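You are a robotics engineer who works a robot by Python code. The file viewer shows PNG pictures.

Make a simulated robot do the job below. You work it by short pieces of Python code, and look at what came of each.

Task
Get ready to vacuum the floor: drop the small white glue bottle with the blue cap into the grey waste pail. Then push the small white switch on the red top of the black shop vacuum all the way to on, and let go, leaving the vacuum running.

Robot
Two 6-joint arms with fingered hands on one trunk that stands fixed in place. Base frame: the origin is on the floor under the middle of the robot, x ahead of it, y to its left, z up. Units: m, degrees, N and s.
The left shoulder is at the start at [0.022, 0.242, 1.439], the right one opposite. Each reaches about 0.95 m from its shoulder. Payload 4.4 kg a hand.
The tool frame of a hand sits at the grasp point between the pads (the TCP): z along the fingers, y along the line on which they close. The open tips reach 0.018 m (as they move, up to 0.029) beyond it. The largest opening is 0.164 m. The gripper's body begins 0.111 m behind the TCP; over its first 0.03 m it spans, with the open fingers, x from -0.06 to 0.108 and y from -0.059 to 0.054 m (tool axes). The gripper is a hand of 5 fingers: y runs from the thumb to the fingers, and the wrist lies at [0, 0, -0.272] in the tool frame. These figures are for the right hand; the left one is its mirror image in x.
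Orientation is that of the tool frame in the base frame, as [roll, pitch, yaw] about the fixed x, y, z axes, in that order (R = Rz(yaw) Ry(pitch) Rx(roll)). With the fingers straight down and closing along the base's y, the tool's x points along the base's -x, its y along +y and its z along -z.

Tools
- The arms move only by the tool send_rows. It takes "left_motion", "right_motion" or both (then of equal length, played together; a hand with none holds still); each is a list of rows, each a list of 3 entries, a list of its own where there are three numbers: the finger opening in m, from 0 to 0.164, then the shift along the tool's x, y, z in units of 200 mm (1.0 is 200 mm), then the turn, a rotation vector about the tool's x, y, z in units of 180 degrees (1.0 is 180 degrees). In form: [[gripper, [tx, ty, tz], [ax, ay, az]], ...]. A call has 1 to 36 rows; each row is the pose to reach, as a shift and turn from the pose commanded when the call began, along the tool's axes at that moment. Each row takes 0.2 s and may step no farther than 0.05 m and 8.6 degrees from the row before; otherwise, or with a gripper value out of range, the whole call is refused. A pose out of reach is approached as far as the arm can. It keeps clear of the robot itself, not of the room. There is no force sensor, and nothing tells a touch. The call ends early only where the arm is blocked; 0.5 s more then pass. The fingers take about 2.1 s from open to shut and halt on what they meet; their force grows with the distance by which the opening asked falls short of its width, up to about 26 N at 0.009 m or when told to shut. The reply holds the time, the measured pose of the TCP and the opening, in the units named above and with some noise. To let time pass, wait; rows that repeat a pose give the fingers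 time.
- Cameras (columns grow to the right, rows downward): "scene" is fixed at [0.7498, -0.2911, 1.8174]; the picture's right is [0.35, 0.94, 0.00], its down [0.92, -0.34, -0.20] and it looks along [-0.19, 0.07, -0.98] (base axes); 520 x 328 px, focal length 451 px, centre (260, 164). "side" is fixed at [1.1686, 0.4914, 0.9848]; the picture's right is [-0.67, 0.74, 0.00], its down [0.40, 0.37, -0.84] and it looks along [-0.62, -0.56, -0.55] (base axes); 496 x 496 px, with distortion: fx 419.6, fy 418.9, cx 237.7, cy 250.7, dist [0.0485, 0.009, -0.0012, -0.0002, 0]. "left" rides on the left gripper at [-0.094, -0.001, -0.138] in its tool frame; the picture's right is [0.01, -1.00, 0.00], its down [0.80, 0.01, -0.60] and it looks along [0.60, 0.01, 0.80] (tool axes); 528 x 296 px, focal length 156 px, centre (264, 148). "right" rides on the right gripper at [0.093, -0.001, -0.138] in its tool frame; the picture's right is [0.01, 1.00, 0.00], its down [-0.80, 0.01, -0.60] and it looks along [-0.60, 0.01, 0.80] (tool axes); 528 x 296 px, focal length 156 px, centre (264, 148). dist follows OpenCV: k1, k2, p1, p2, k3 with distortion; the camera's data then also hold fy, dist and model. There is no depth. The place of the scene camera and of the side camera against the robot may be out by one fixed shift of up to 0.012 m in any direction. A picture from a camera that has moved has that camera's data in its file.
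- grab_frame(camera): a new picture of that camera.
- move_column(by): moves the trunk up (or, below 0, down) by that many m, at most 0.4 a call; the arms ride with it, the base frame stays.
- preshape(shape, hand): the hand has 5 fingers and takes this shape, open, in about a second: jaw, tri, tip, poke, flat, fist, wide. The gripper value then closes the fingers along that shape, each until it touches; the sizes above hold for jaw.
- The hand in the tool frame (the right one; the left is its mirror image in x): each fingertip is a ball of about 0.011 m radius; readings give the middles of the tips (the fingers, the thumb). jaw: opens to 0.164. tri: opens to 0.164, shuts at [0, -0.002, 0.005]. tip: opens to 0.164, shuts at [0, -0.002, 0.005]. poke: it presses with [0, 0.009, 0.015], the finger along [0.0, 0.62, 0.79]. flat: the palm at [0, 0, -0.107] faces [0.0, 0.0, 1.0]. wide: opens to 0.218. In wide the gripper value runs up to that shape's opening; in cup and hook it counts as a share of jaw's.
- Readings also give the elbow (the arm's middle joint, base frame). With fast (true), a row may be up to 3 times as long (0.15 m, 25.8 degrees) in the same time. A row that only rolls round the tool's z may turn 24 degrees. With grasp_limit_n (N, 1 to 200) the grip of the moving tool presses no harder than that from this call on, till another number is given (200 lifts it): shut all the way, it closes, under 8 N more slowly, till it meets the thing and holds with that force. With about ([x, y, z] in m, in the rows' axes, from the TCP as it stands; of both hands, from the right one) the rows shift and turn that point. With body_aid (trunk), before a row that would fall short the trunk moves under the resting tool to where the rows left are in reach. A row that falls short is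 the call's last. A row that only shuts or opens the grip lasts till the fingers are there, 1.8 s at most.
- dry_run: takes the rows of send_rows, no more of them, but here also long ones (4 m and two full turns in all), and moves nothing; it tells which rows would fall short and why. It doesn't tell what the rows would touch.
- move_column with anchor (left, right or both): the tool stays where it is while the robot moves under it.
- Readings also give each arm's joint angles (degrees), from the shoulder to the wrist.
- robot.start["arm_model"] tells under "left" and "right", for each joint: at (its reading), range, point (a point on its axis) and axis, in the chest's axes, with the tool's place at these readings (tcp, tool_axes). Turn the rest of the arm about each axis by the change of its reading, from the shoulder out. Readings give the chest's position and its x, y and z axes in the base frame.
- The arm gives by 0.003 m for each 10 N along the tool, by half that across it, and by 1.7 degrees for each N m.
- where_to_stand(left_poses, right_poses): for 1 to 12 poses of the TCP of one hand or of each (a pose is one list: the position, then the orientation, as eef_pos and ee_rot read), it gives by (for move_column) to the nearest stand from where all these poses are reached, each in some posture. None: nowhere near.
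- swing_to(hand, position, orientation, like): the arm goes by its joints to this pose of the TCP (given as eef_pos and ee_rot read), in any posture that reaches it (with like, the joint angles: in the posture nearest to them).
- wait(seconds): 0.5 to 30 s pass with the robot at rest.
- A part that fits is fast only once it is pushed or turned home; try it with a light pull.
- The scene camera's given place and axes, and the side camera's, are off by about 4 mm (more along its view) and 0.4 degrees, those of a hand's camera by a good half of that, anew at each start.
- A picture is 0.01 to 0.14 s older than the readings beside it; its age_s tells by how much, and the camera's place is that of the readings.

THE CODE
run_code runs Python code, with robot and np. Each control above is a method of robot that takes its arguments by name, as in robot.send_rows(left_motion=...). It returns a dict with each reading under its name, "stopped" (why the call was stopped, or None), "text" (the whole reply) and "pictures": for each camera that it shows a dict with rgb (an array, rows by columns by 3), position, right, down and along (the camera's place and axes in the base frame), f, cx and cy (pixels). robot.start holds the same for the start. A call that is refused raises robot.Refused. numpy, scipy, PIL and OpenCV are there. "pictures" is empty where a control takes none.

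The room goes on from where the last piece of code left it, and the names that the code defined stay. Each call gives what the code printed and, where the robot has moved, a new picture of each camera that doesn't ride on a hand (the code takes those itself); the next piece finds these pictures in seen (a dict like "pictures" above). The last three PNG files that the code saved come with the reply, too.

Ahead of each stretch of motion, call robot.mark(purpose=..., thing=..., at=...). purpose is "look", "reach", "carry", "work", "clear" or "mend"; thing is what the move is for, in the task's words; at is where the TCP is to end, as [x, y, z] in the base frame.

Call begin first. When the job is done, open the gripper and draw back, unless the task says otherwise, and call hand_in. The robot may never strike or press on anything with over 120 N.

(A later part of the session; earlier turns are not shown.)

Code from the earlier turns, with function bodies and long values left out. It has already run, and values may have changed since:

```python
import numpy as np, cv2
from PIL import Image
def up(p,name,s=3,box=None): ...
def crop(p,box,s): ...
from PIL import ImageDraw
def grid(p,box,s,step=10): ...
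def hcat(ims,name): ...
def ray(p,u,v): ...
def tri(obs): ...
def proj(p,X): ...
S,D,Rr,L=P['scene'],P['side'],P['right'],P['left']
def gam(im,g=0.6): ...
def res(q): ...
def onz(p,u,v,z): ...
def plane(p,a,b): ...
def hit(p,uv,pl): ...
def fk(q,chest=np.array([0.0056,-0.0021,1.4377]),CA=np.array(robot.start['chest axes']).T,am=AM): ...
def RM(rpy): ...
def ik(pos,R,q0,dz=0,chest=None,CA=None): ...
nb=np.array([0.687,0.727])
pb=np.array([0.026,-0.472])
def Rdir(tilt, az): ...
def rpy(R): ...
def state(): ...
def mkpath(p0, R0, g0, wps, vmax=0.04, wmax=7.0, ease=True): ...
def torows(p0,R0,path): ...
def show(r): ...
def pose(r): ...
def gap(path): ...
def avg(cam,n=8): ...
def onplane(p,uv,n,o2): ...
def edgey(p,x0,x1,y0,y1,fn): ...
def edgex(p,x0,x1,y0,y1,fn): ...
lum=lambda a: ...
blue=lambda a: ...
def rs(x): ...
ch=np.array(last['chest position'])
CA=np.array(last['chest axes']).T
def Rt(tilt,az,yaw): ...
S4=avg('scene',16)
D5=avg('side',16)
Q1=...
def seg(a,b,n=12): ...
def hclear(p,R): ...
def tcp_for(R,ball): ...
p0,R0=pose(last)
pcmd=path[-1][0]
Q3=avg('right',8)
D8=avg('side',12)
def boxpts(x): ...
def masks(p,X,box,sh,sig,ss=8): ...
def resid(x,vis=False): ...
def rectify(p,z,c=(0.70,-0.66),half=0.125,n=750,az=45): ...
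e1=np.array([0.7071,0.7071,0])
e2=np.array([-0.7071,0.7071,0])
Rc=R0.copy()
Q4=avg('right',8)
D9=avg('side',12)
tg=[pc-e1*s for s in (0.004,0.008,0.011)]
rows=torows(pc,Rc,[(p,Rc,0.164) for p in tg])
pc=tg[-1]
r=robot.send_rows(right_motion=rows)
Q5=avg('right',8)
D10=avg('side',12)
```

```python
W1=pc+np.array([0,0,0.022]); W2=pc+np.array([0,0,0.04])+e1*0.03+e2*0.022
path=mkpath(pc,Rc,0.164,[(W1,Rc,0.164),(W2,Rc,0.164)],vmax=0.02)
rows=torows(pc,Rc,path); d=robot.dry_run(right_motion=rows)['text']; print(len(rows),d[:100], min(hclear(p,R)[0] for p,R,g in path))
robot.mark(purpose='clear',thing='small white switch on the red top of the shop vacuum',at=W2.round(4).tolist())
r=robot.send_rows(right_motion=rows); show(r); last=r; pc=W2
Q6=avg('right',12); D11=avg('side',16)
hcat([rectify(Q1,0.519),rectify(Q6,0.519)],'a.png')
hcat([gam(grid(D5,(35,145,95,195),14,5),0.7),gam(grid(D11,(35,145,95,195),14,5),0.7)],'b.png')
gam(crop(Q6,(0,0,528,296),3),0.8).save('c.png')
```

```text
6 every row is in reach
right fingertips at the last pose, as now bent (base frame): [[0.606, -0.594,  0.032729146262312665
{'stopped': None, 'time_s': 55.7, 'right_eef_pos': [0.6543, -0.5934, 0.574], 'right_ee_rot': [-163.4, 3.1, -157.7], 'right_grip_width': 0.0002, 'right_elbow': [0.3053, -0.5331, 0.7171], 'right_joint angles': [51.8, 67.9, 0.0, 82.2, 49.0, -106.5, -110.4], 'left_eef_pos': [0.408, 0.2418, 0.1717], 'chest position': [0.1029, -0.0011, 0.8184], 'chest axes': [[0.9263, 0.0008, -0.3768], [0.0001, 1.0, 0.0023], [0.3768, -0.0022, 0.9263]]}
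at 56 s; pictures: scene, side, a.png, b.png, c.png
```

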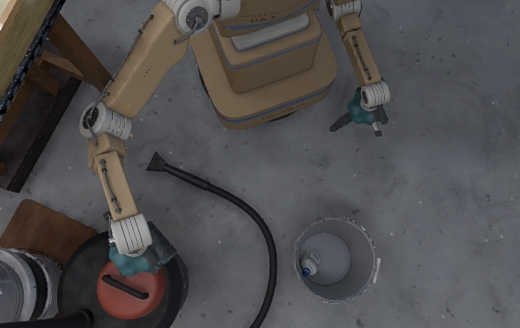

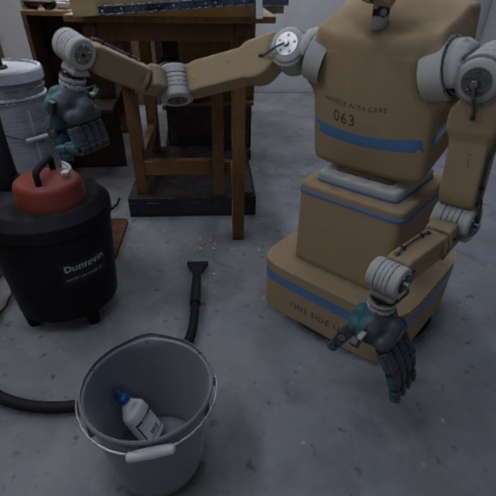

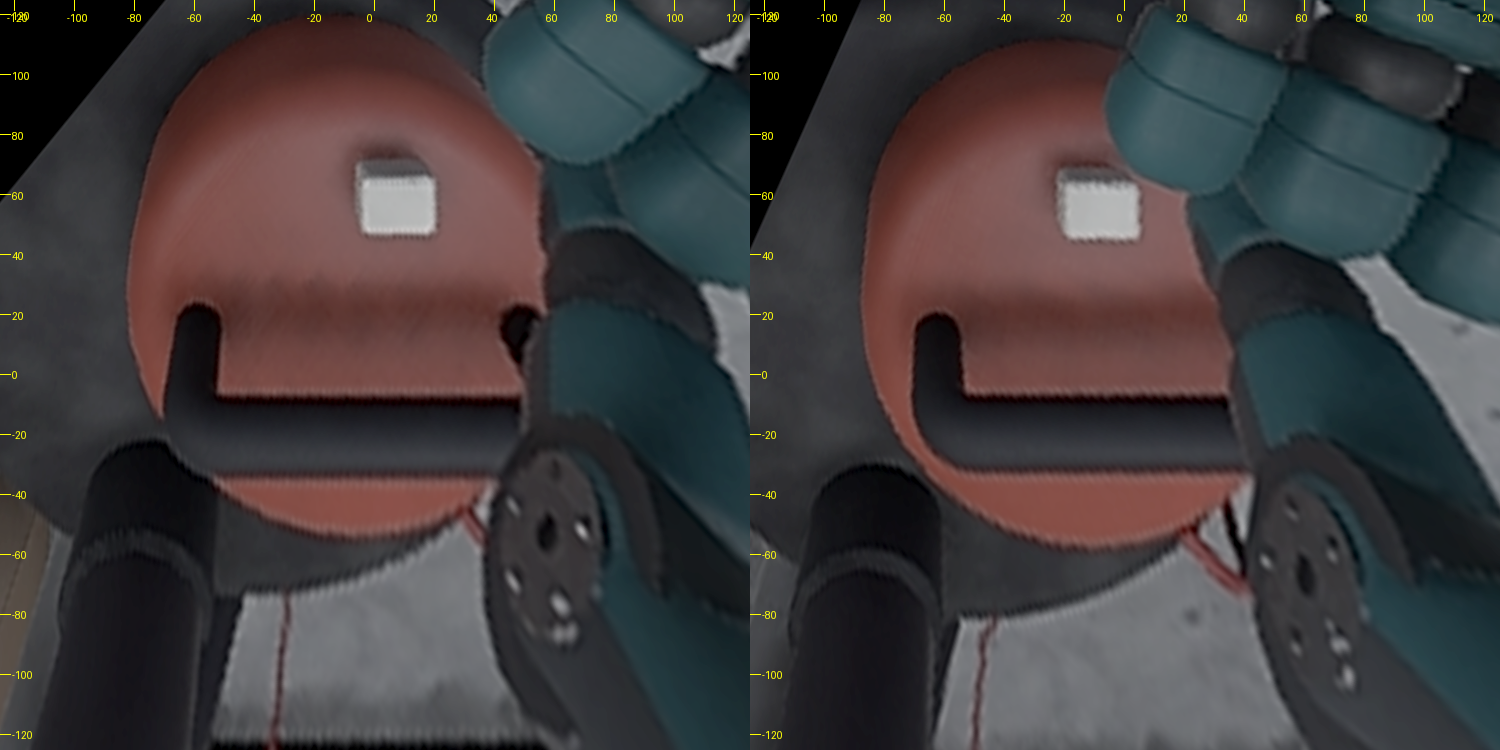

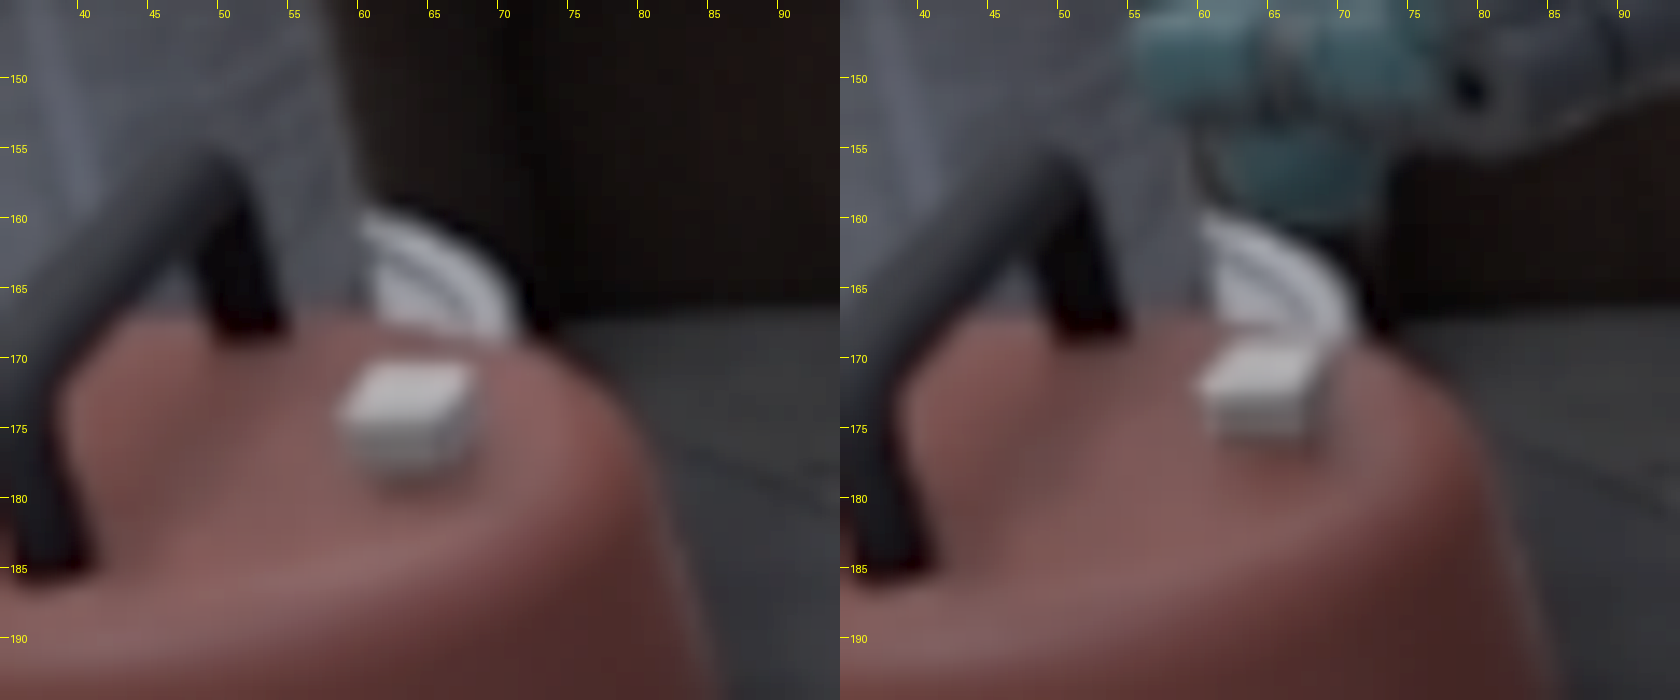

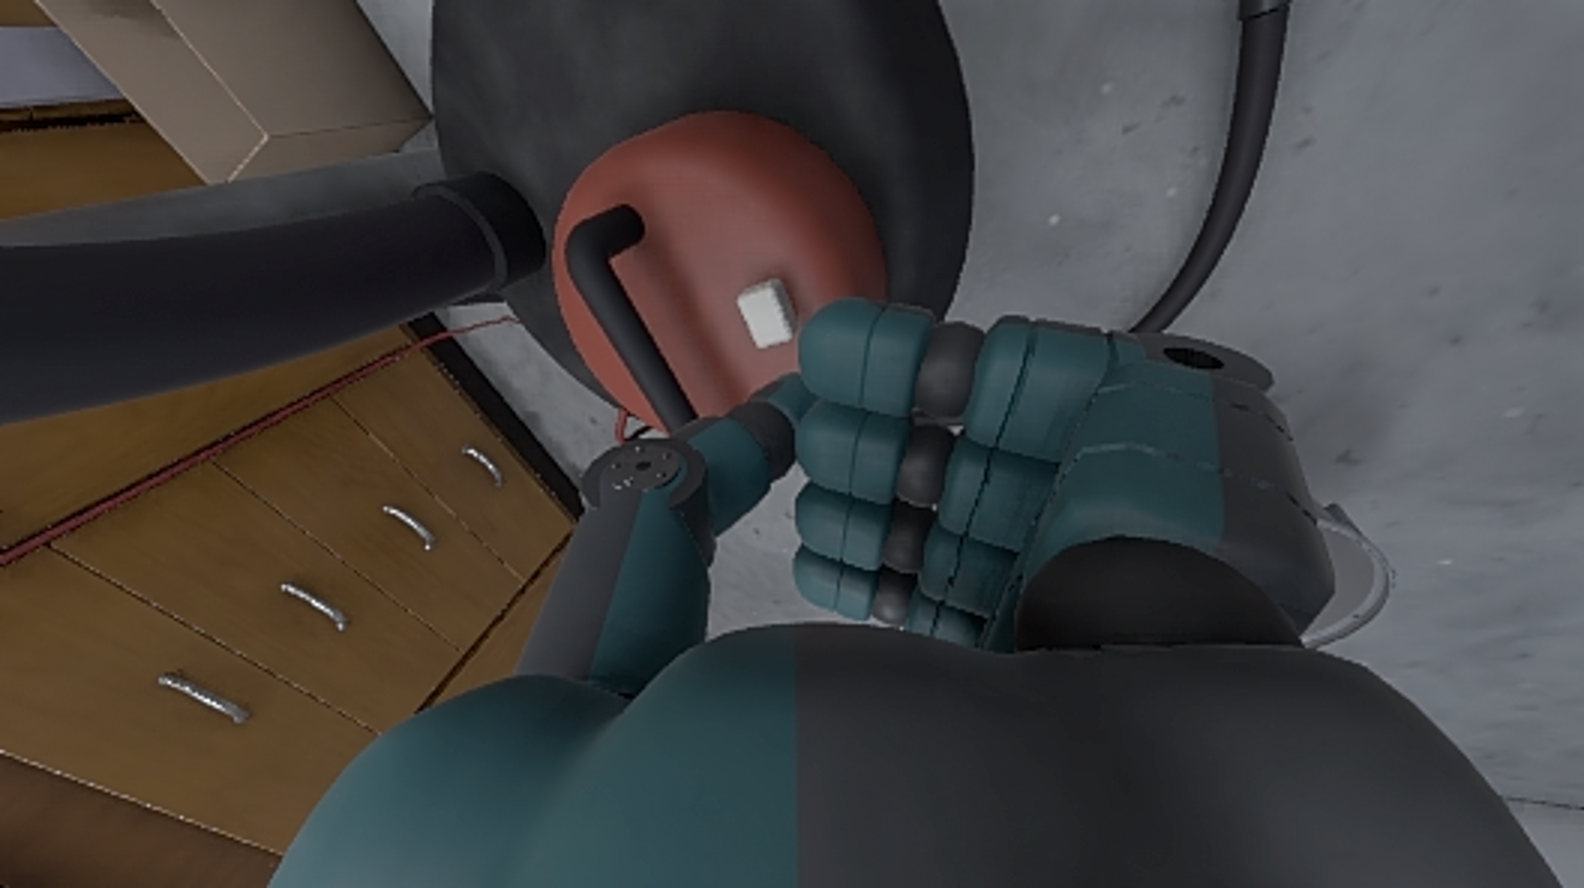

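```python
F=np.array([0.60,-0.37,0.56]); Rf=Rt(32,-20,10)
path=mkpath(pc,Rc,0.164,[([0.635,-0.50,0.59],Rt(23,-35,17),0.164),(F,Rf,0.164)],vmax=0.04)
q=np.array(last['right_joint angles']); cl=9
for p,R,g in path:
    q,e,pts=ik(p,R,q,chest=ch,CA=CA); cl=min(cl,(pts[3][:2]-pb)@nb); print(p,q.round(0),round(e,4),((pts[3][:2]-pb)@nb).round(3))
rows=torows(pc,Rc,path); d=robot.dry_run(right_motion=rows)['text']; print(len(rows),d[:200])
if 'every row is in reach' in d and cl>0.125:
    robot.mark(purpose='clear',thing='small white switch on the red top of the shop vacuum',at=F.tolist())
    r=robot.send_rows(right_motion=rows); show(r)
    r=robot.preshape(shape='jaw',hand='right'); show(r); last=r
    S5=avg('scene',16); D12=avg('side',10)
    hcat([rectify(S4,0.521),rectify(S5,0.521)],'a.png')
    hcat([gam(crop(S,(0,0,520,328),2),0.8),gam(crop(S5,(0,0,520,328),2),0.8)],'b.png')
    gam(crop(D12,(0,0,496,496),2),0.8).save('c.png')
```

```text
[ 0.652 -0.58   0.578] [  50.   68.    0.   85.   51. -105. -107.] 0.0 0.141
[ 0.646 -0.549  0.585] [  47.   71.    0.   93.   54. -104.  -98.] 0.0 0.124
[ 0.638 -0.515  0.59 ] [  43.   72.    0.  102.   57. -101.  -89.] 0.0 0.109
[ 0.63  -0.481  0.589] [  41.   73.    0.  109.   57. -100.  -80.] 0.0 0.1
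[ 0.622 -0.447  0.585] [ 39.  72.   0. 116.  56. -99. -73.] 0.0 0.097
[ 0.613 -0.413  0.577] [  38.   68.    0.  123.   51. -101.  -67.] 0.0 0.102
[ 0.604 -0.383  0.566] [  37.   62.    0.  128.   45. -104.  -64.] 0.0 0.115
[ 0.6  -0.37  0.56] [  36.   58.    0.  130.   41. -105.  -63.] 0.0 0.124
8 every row is in reach
right fingertips at the last pose, as now bent (base frame): [[0.546, -0.365, 0.565], [0.571, -0.358, 0.578], [0.595, -0.352, 0.591], [0.62, -0.346, 0.604], [0.602, -0.371, 0.557
at 56 s; pictures: scene, side
```

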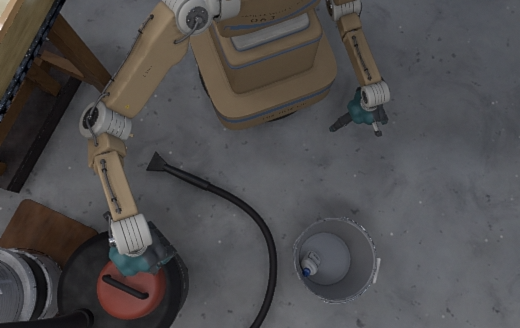

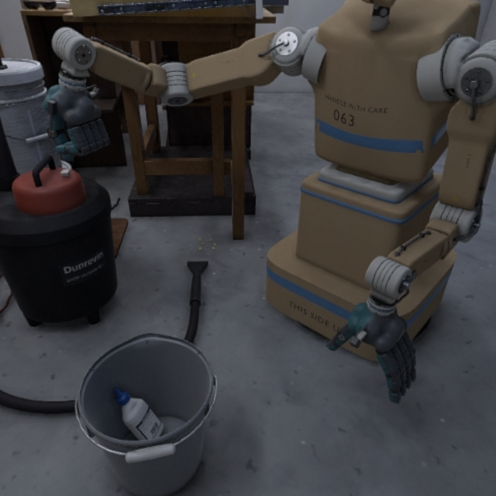

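```python
F=np.array([0.70,-0.33,0.52]); Rf=Rt(25,-8,10)
path=mkpath(pc,Rc,0.164,[([0.68,-0.48,0.574],Rt(19,-28,16),0.164),(F,Rf,0.164)],vmax=0.04)
q=np.array(last['right_joint angles']); cl=9
for p,R,g in path:
    q,e,pts=ik(p,R,q,chest=ch,CA=CA); cl=min(cl,(pts[3][:2]-pb)@nb); print(p,q.round(0),round(e,4),((pts[3][:2]-pb)@nb).round(3))
rows=torows(pc,Rc,path); d=robot.dry_run(right_motion=rows)['text']; print(len(rows),d[:200])
if 'every row is in reach' in d and cl>0.135:
    robot.mark(purpose='clear',thing='small white switch on the red top of the shop vacuum',at=F.tolist())
    r=robot.send_rows(right_motion=rows); show(r)
    r=robot.preshape(shape='jaw',hand='right'); show(r); last=r
    S5=avg('scene',16); D12=avg('side',10)
    hcat([rectify(S4,0.521),rectify(S5,0.521)],'a.png')
    hcat([gam(crop(S,(0,0,520,328),2),0.8),gam(crop(S5,(0,0,520,328),2),0.8)],'b.png')
    gam(crop(D12,(0,0,496,496),2),0.8).save('c.png')
```

```text
[ 0.658 -0.579  0.573] [  52.   67.    0.   83.   49. -106. -109.] 0.0 0.152
[ 0.666 -0.547  0.574] [  52.   65.    0.   87.   50. -106. -103.] 0.0 0.156
[ 0.674 -0.512  0.574] [  52.   63.    0.   91.   50. -106.  -97.] 0.0 0.164
[ 0.681 -0.476  0.574] [  52.   61.    0.   95.   49. -106.  -92.] 0.0 0.175
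[ 0.686 -0.442  0.57 ] [  52.   57.    0.   98.   47. -107.  -87.] 0.0 0.189
[ 0.691 -0.407  0.559] [  52.   53.    0.  101.   44. -107.  -83.] 0.0 0.205
[ 0.696 -0.373  0.544] [  51.   47.    0.  103.   39. -107.  -81.] 0.0 0.224
[ 0.699 -0.343  0.528] [  51.   42.    0.  105.   34. -106.  -80.] 0.0 0.242
[ 0.7  -0.33  0.52] [  50.   39.    0.  106.   32. -106.  -79.] 0.0 0.251
9 every row is in reach
right fingertips at the last pose, as now bent (base frame): [[0.647, -0.327, 0.53], [0.673, -0.322, 0.542], [0.698, -0.316, 0.553], [0.724, -0.311, 0.565], [0.702, -0.331, 0.516
{'stopped': None, 'time_s': 58.5, 'right_eef_pos': [0.6984, -0.3322, 0.5202], 'right_ee_rot': [-171.7, 23.6, -168.4], 'right_grip_width': 0.0002, 'right_elbow': [0.3317, -0.4222, 0.5854], 'right_joint angles': [50.1, 39.4, 0.0, 106.9, 31.9, -107.2, -78.8], 'left_eef_pos': [0.4078, 0.2419, 0.1714], 'chest position': [0.1041, -0.0012, 0.8185], 'chest axes': [[0.9262, 0.0004, -0.3769], [-0.0001, 1.0, 0.001], [0.3769, -0.0009, 0.9262]]}
{'stopped': None, 'time_s': 59.4, 'right_eef_pos': [0.6983, -0.332, 0.5201], 'right_ee_rot': [-171.7, 23.6, -168.4], 'right_grip_width': 0.1601, 'right_elbow': [0.3317, -0.4222, 0.5854], 'right_joint angles': [50.1, 39.3, 0.0, 106.9, 31.8, -107.2, -78.8], 'left_eef_pos': [0.4079, 0.2418, 0.1715], 'chest position': [0.1041, -0.0012, 0.8185], 'chest axes': [[0.9262, 0.0003, -0.3769], [0.0, 1.0, 0.0009], [0.3769, -0.0009, 0.9262]]}
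at 59 s; pictures: scene, side, a.png, c.png
```

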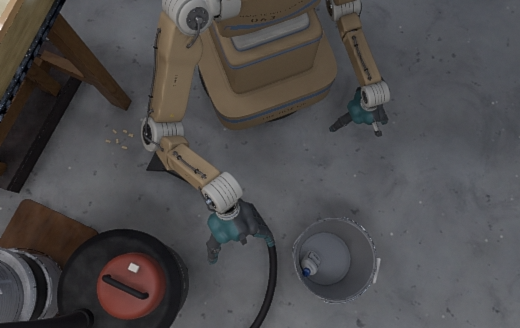

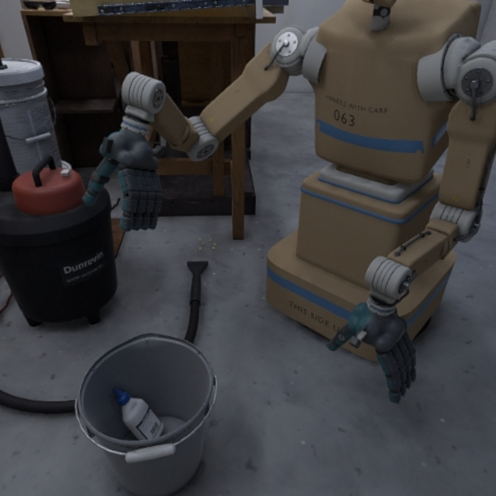

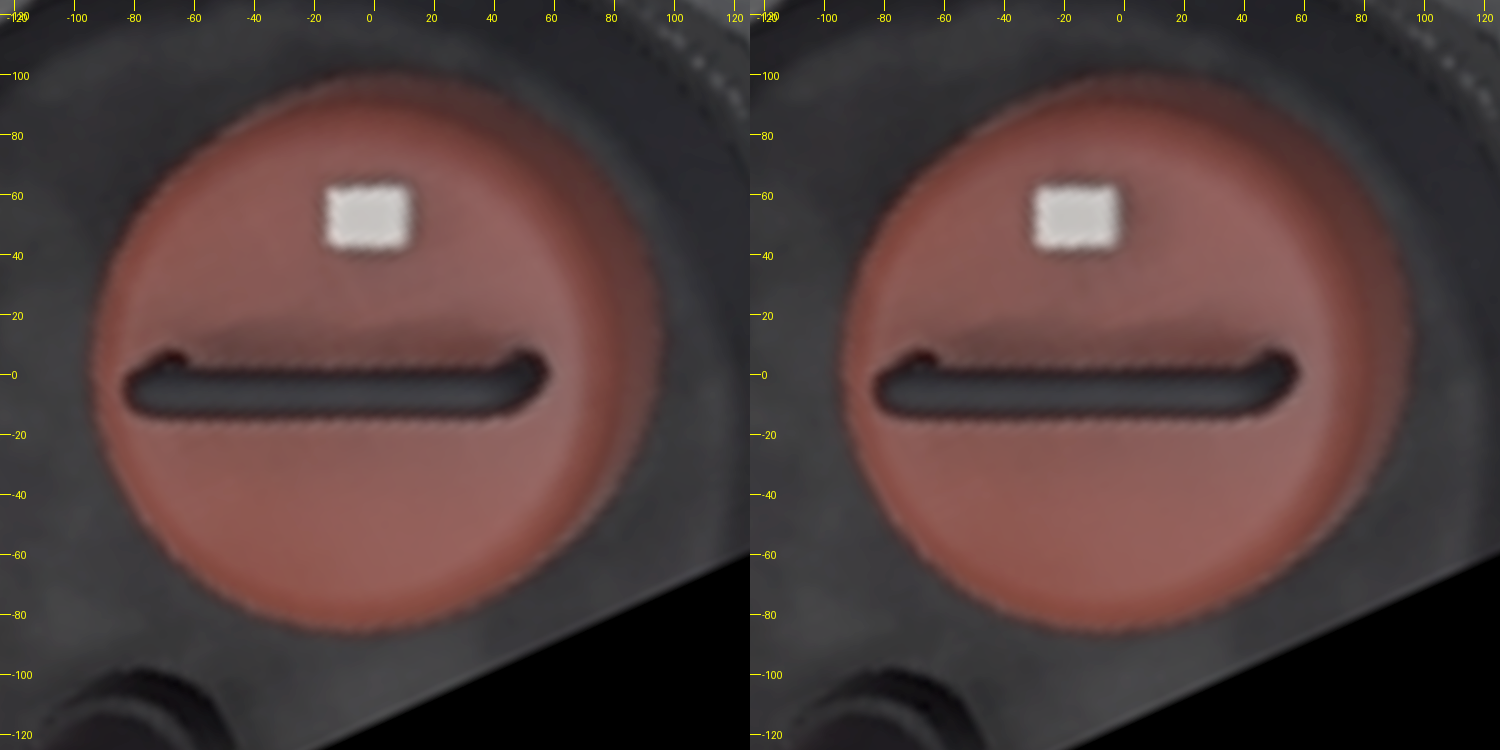

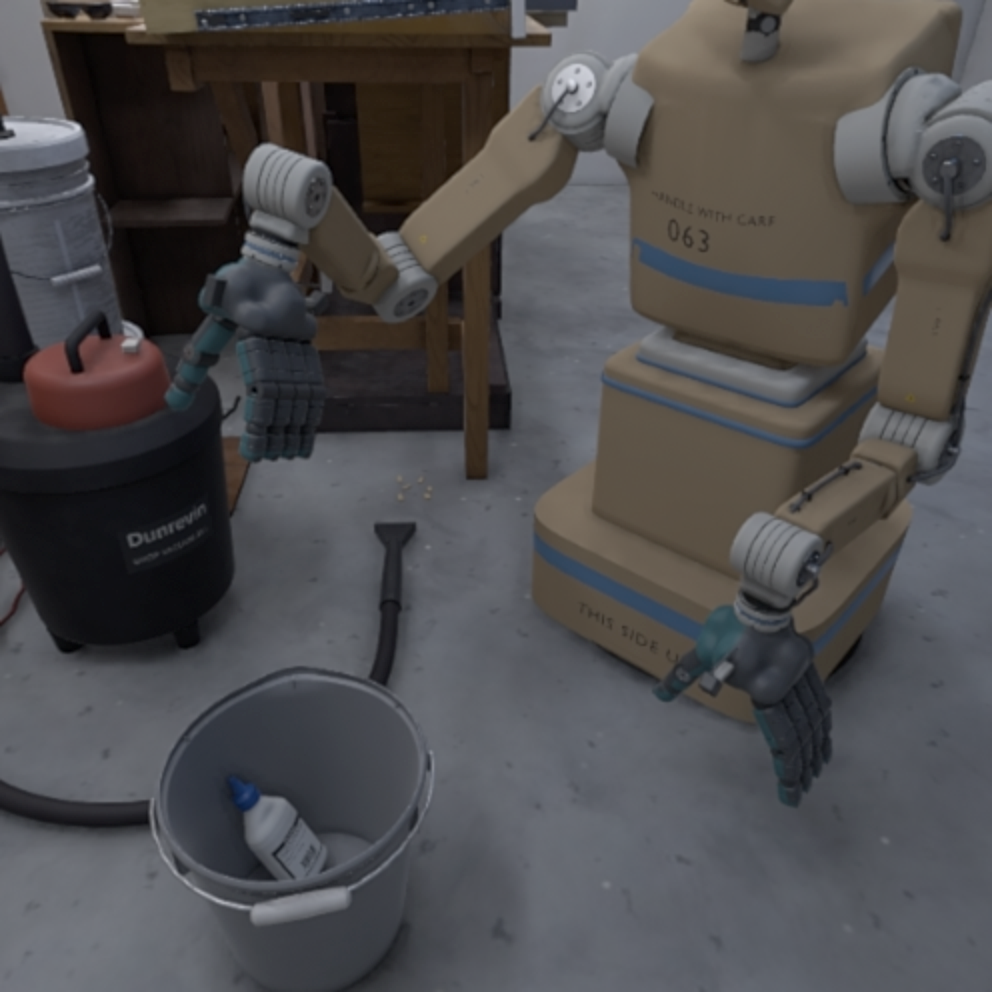

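```python
def cen(p):
    a=p['rgb'][258:280,124:150].astype(float); w=np.clip((a[...,1]-85)/(170-85),0,1); yy,xx=np.mgrid[258:280,124:150]; return (w*xx).sum()/w.sum(),(w*yy).sum()/w.sum()
c0,c1=onz(S4,*cen(S4),0.521),onz(S5,*cen(S5),0.521); print(c0,c1,(c1-c0)@e1,(c1-c0)@e2)
# front face of the switch in the side camera at each stage
def prof(p):
    a=p['rgb'][172:182,62:66].astype(float); g=(a[...,0]-a[...,1]).mean(1); return g.round(0)
for n,p in [('start',D5),('pressed',D8),('push 1',D9),('push 2',D10),('released',D11),('end',D12)]: print(n,prof(p))
def df(a,b):
    A=a['rgb'].astype(float);B_=b['rgb'].astype(float); B_*=np.median(A)/np.median(B_); return Image.fromarray(np.clip(128+3*(B_-A),0,255).astype(np.uint8))
hcat([df(S,S5).resize((1040,656)),df(D,D12).resize((744,744))],'a.png')
```

```text
[ 0.661 -0.624  0.521] [ 0.651 -0.635  0.521] -0.014104432186785297 -0.00017363328555760382
start [ 4.  2.  1.  2.  4.  6. 13. 20. 28. 33.]
pressed [-1.  0.  1.  2.  4.  6. 12. 19. 25. 28.]
push 1 [ 3.  3.  4.  6. 12. 20. 27. 31. 33. 35.]
push 2 [ 2.  3.  5.  9. 16. 25. 30. 33. 35. 37.]
released [ 2.  3.  6. 10. 19. 28. 34. 36. 36. 38.]
end [ 2.  3.  6. 12. 20. 30. 36. 38. 40. 41.]
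at 59 s; pictures: a.png
```

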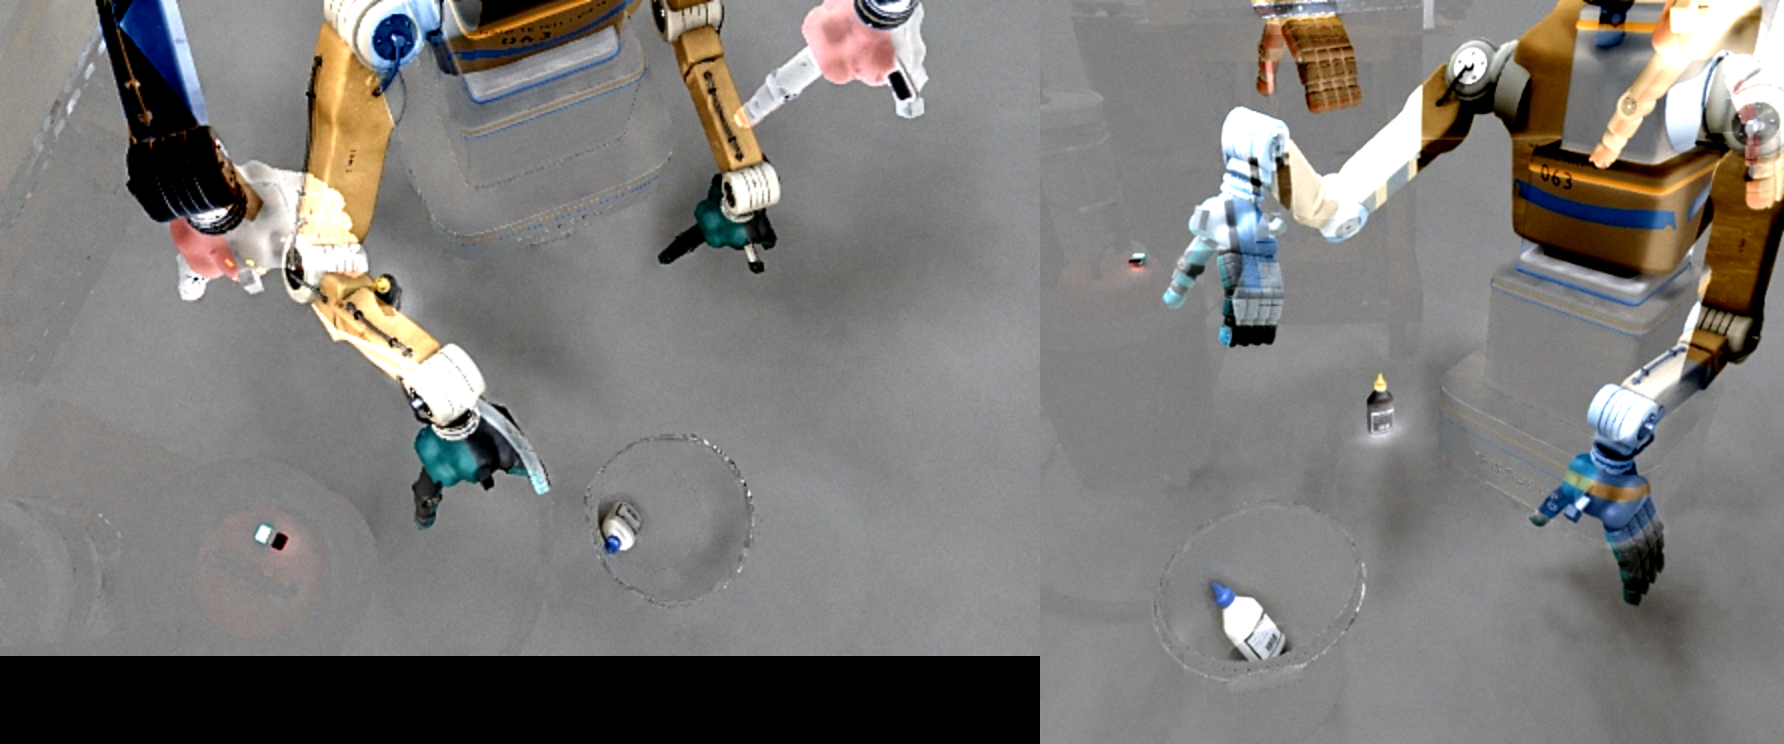

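Request:
hand_in()

```text
Handed in.
```

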